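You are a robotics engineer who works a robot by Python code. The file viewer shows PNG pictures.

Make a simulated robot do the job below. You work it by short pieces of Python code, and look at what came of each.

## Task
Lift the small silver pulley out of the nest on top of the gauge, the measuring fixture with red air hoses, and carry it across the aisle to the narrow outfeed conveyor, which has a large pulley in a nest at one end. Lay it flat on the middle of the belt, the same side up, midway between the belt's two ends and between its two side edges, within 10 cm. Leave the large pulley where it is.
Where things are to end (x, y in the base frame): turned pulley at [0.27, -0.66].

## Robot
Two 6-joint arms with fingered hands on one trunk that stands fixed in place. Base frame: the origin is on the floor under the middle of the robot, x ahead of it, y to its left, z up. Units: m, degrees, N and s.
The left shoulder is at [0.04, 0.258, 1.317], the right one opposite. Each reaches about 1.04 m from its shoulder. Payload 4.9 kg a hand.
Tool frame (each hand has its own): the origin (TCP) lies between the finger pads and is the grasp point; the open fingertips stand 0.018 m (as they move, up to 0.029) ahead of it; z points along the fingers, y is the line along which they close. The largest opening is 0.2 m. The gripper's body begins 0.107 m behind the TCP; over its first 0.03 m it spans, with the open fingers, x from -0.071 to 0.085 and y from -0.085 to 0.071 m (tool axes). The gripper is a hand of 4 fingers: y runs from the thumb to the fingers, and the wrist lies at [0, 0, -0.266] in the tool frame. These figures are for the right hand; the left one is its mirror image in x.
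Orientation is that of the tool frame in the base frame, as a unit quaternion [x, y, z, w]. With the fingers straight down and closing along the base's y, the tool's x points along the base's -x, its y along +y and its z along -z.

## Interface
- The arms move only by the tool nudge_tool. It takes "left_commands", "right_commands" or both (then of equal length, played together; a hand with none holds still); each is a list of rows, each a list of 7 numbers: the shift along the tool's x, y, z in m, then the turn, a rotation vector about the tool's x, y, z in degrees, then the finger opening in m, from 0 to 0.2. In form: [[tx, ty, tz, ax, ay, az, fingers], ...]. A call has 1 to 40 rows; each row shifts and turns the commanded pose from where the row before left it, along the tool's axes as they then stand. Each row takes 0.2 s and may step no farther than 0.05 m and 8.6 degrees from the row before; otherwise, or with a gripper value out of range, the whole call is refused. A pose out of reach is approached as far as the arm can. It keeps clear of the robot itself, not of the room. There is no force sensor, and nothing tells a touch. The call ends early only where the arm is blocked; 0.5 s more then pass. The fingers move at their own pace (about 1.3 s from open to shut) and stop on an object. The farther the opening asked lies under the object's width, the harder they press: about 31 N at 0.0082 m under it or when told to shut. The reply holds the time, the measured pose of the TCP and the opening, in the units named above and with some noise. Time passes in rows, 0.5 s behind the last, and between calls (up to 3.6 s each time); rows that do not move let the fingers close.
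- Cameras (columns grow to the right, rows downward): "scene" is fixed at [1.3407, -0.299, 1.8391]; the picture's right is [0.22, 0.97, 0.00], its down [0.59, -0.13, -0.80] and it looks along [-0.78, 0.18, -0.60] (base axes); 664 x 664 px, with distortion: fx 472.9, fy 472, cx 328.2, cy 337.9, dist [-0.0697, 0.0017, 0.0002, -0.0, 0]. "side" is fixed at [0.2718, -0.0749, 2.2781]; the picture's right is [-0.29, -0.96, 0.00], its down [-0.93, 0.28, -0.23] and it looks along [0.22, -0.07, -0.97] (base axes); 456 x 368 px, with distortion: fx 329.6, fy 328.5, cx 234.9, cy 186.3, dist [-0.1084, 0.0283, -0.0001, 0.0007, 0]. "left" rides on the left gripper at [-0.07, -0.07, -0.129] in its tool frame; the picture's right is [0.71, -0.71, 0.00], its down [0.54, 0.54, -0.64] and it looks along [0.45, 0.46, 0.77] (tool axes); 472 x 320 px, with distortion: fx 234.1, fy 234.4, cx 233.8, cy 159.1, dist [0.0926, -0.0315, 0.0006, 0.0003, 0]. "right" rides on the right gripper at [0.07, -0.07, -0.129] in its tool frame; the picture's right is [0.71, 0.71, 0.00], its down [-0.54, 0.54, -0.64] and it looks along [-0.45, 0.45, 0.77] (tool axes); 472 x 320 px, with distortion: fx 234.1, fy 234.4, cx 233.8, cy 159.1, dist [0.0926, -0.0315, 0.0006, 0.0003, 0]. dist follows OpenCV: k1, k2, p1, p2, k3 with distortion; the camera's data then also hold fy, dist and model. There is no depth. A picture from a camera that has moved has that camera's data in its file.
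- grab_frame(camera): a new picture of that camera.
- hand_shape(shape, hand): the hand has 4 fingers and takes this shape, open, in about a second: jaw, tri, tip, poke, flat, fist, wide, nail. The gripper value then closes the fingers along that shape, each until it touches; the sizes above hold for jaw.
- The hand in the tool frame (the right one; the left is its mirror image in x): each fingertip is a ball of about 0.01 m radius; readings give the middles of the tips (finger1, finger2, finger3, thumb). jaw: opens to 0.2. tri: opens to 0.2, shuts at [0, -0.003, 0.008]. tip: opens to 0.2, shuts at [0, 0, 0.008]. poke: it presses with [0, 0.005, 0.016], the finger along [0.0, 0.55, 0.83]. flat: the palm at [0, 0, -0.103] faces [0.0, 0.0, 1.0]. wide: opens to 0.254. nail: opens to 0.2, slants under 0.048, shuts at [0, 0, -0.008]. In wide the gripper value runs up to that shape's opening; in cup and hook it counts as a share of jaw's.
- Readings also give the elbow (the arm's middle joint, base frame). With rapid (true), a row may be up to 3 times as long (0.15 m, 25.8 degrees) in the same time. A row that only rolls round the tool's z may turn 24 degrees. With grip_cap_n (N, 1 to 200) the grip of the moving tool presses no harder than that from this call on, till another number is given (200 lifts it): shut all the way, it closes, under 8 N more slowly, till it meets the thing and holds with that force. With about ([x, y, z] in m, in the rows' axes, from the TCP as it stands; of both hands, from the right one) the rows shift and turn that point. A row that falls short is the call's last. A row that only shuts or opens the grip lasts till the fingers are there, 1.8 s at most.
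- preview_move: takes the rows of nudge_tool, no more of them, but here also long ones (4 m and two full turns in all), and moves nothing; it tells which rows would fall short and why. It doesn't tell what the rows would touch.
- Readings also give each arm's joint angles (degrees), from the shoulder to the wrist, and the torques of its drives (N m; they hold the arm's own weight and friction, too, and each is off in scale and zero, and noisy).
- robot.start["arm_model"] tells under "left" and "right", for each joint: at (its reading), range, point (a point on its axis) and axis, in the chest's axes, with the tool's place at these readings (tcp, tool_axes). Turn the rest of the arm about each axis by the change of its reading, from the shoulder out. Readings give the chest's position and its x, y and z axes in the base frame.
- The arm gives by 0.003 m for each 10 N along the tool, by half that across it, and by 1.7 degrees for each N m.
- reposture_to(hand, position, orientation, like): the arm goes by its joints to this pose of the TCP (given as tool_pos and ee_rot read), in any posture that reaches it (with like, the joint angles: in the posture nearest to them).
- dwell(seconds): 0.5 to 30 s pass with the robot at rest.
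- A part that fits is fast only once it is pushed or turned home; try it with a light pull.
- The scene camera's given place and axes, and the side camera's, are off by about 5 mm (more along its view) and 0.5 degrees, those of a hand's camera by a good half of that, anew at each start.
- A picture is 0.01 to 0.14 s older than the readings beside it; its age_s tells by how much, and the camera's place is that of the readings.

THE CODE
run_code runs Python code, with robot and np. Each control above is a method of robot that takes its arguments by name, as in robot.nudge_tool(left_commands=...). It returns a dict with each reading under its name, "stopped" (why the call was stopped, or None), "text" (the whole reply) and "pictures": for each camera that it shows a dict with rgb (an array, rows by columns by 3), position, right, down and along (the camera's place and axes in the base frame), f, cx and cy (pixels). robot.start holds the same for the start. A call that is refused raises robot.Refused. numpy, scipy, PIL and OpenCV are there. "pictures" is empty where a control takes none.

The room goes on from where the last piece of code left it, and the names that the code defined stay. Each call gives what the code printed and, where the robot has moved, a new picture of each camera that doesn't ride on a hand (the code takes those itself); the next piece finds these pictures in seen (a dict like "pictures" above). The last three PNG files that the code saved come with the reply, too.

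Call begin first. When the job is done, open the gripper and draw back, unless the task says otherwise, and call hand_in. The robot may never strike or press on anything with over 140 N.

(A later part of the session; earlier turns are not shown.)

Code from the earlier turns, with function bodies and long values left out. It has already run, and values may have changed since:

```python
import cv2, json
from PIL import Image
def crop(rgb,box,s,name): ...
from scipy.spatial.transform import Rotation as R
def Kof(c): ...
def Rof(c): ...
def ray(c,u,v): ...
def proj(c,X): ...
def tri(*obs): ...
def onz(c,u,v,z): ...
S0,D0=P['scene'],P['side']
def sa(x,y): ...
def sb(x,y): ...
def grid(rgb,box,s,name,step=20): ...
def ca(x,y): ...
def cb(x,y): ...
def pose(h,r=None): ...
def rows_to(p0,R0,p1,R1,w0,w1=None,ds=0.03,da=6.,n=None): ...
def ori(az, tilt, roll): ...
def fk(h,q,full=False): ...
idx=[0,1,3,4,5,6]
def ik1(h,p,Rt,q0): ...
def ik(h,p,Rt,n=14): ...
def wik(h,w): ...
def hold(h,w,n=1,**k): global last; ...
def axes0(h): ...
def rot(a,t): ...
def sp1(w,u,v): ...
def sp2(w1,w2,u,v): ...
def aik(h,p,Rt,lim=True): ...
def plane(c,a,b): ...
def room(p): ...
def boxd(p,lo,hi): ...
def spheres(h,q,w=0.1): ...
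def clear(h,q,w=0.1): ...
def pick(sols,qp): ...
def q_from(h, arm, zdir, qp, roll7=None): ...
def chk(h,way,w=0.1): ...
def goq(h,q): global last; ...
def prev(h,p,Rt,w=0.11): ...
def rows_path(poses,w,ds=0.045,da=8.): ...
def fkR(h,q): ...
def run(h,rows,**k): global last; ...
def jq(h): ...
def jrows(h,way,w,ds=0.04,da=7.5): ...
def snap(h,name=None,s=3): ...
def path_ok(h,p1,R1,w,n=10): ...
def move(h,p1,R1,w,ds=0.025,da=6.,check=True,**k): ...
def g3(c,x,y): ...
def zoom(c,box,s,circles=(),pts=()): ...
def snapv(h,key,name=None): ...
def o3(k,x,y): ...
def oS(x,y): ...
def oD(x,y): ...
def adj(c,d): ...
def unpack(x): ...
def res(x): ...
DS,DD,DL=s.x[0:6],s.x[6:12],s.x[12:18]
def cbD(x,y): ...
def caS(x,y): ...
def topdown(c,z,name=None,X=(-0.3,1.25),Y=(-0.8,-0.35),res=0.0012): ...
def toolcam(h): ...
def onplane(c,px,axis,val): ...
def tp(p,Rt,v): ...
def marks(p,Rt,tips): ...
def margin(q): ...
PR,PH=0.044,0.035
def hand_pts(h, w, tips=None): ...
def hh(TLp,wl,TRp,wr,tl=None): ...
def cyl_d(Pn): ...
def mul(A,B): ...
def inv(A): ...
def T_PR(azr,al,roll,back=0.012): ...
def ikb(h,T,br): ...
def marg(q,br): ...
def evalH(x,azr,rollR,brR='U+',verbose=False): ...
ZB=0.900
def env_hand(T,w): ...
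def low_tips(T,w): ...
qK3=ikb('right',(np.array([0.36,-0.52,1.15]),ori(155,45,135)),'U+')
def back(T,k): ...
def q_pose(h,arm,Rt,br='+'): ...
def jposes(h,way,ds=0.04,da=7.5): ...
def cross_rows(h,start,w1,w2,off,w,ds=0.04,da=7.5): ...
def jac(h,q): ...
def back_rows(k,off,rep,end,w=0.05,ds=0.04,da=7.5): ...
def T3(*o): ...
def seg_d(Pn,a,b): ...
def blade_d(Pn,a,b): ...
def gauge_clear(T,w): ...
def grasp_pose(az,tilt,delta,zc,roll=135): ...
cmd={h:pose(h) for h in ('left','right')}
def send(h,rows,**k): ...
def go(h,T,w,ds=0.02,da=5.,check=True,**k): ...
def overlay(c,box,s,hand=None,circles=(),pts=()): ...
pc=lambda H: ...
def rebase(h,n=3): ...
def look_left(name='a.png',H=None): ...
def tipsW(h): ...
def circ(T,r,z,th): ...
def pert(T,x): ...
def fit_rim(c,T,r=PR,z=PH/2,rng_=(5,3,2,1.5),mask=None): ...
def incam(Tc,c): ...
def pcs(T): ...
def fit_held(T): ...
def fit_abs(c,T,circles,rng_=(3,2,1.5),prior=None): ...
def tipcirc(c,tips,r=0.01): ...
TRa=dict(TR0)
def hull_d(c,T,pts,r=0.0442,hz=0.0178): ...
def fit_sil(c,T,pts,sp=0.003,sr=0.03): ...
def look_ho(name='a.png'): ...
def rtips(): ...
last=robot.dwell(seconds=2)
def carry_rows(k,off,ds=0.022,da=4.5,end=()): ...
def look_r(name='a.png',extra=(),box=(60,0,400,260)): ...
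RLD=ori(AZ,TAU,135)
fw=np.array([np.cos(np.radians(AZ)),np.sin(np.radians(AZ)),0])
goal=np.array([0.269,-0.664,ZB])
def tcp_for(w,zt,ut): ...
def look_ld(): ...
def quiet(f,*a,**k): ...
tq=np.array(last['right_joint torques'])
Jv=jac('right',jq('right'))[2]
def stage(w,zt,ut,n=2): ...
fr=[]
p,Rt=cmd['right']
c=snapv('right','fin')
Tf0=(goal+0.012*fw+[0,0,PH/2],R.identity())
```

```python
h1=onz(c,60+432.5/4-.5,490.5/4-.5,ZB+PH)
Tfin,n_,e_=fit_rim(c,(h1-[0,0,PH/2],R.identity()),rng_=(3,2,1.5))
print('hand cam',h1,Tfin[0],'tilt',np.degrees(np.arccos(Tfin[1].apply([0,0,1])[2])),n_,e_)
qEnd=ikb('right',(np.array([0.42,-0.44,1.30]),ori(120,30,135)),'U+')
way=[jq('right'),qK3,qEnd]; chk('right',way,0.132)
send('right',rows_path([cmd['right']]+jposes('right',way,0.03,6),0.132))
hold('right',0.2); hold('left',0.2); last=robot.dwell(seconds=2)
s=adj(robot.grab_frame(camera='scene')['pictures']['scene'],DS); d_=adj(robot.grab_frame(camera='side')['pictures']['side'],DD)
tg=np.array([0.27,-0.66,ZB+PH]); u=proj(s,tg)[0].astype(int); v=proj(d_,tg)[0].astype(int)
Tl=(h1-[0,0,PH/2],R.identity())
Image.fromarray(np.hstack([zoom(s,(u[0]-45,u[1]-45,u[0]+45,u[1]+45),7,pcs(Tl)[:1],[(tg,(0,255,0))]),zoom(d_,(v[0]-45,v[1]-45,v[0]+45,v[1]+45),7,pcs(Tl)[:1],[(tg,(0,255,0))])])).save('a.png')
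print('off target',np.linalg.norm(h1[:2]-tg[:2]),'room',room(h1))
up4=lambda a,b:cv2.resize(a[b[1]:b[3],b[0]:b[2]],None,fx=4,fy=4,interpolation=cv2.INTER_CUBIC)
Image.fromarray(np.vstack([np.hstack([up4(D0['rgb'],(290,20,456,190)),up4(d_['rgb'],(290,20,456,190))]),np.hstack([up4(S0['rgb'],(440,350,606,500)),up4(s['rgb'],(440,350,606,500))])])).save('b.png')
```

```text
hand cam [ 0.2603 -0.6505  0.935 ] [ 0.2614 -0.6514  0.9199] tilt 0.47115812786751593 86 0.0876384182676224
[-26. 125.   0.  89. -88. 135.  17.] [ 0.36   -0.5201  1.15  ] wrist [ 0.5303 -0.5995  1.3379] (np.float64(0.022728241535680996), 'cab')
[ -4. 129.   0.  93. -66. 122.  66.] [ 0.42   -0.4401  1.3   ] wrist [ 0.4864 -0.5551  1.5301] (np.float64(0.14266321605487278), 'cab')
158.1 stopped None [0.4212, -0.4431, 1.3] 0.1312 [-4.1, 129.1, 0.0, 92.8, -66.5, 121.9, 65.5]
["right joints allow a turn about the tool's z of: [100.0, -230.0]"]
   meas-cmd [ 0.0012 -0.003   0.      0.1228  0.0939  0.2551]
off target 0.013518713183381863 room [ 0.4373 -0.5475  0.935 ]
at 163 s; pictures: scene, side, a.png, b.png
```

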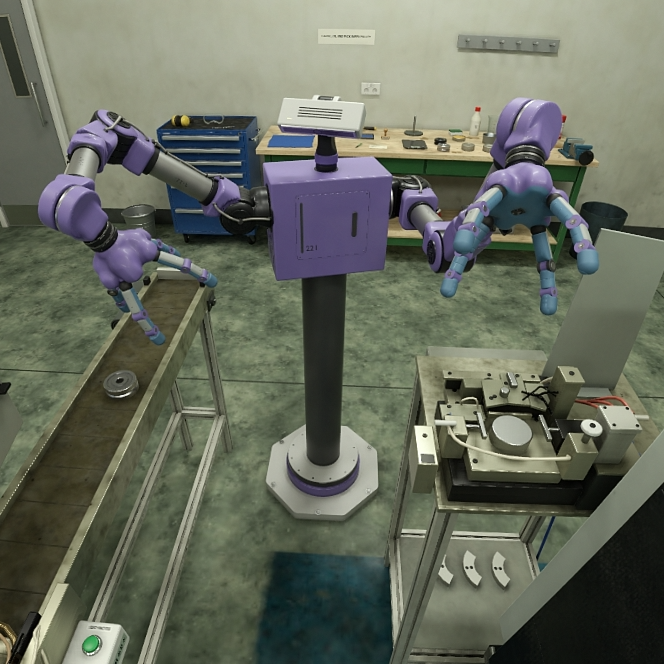

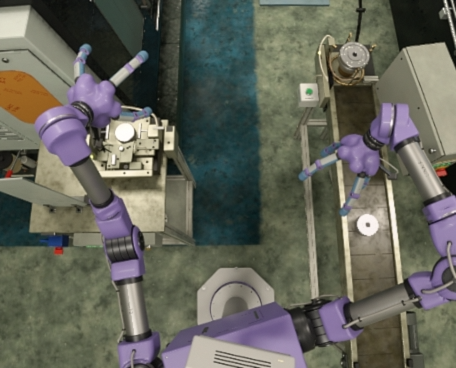

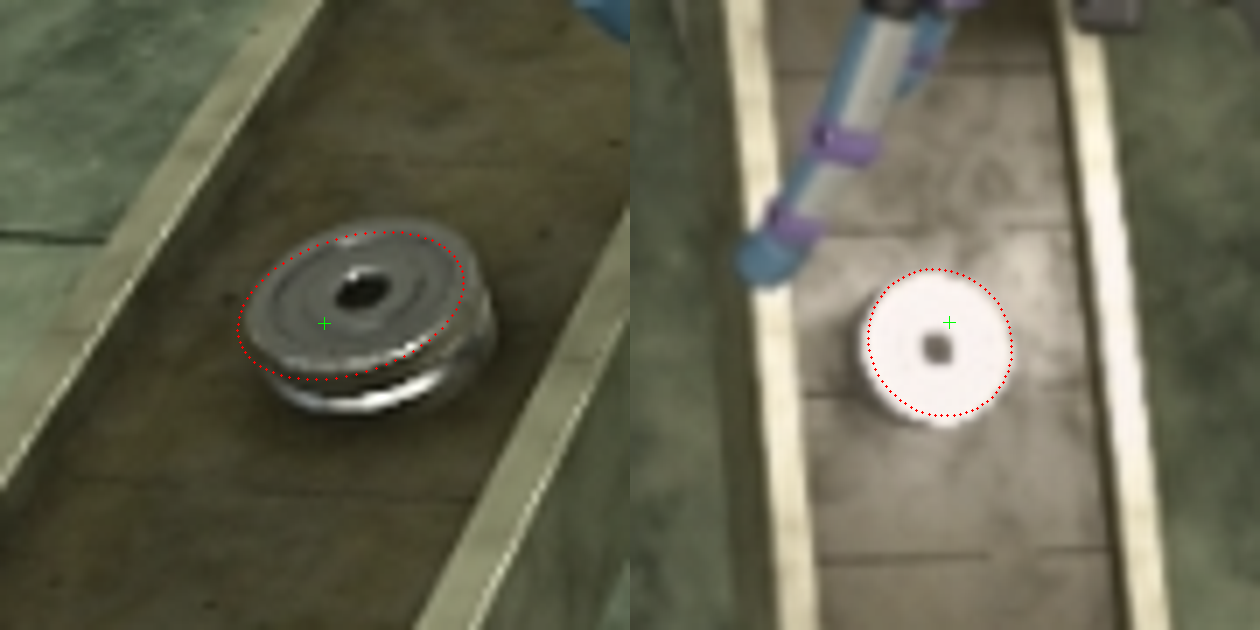

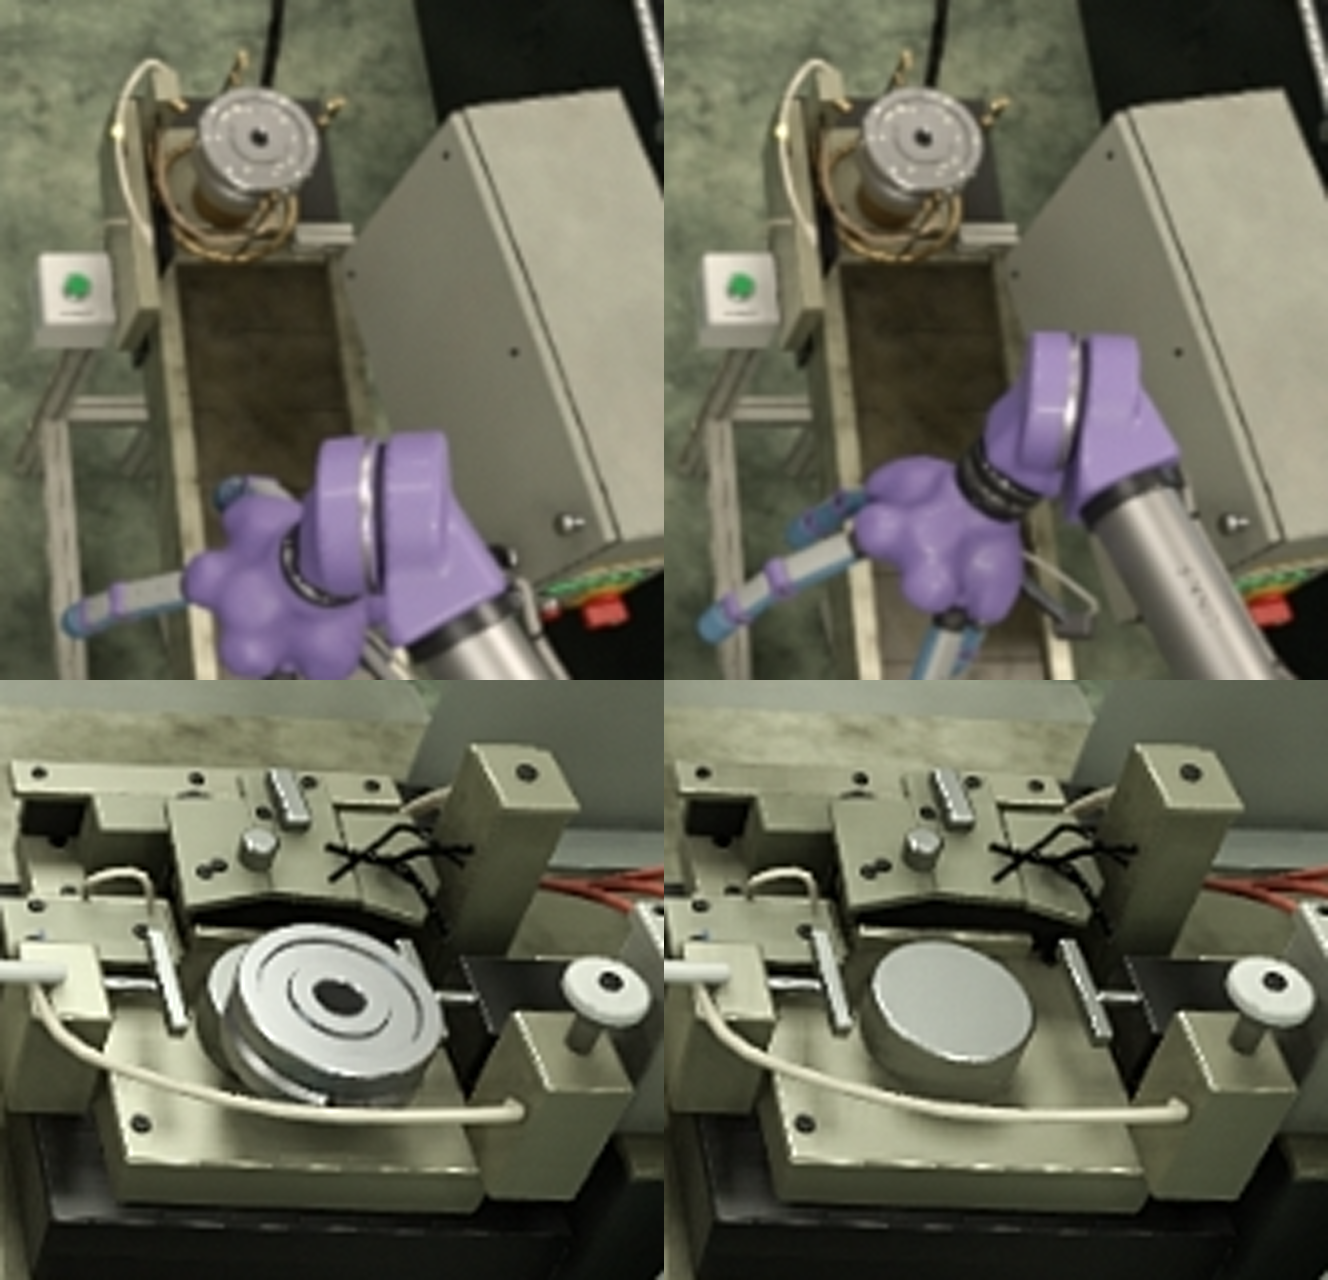

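Request:
hand_in()

```text
Handed in.
```

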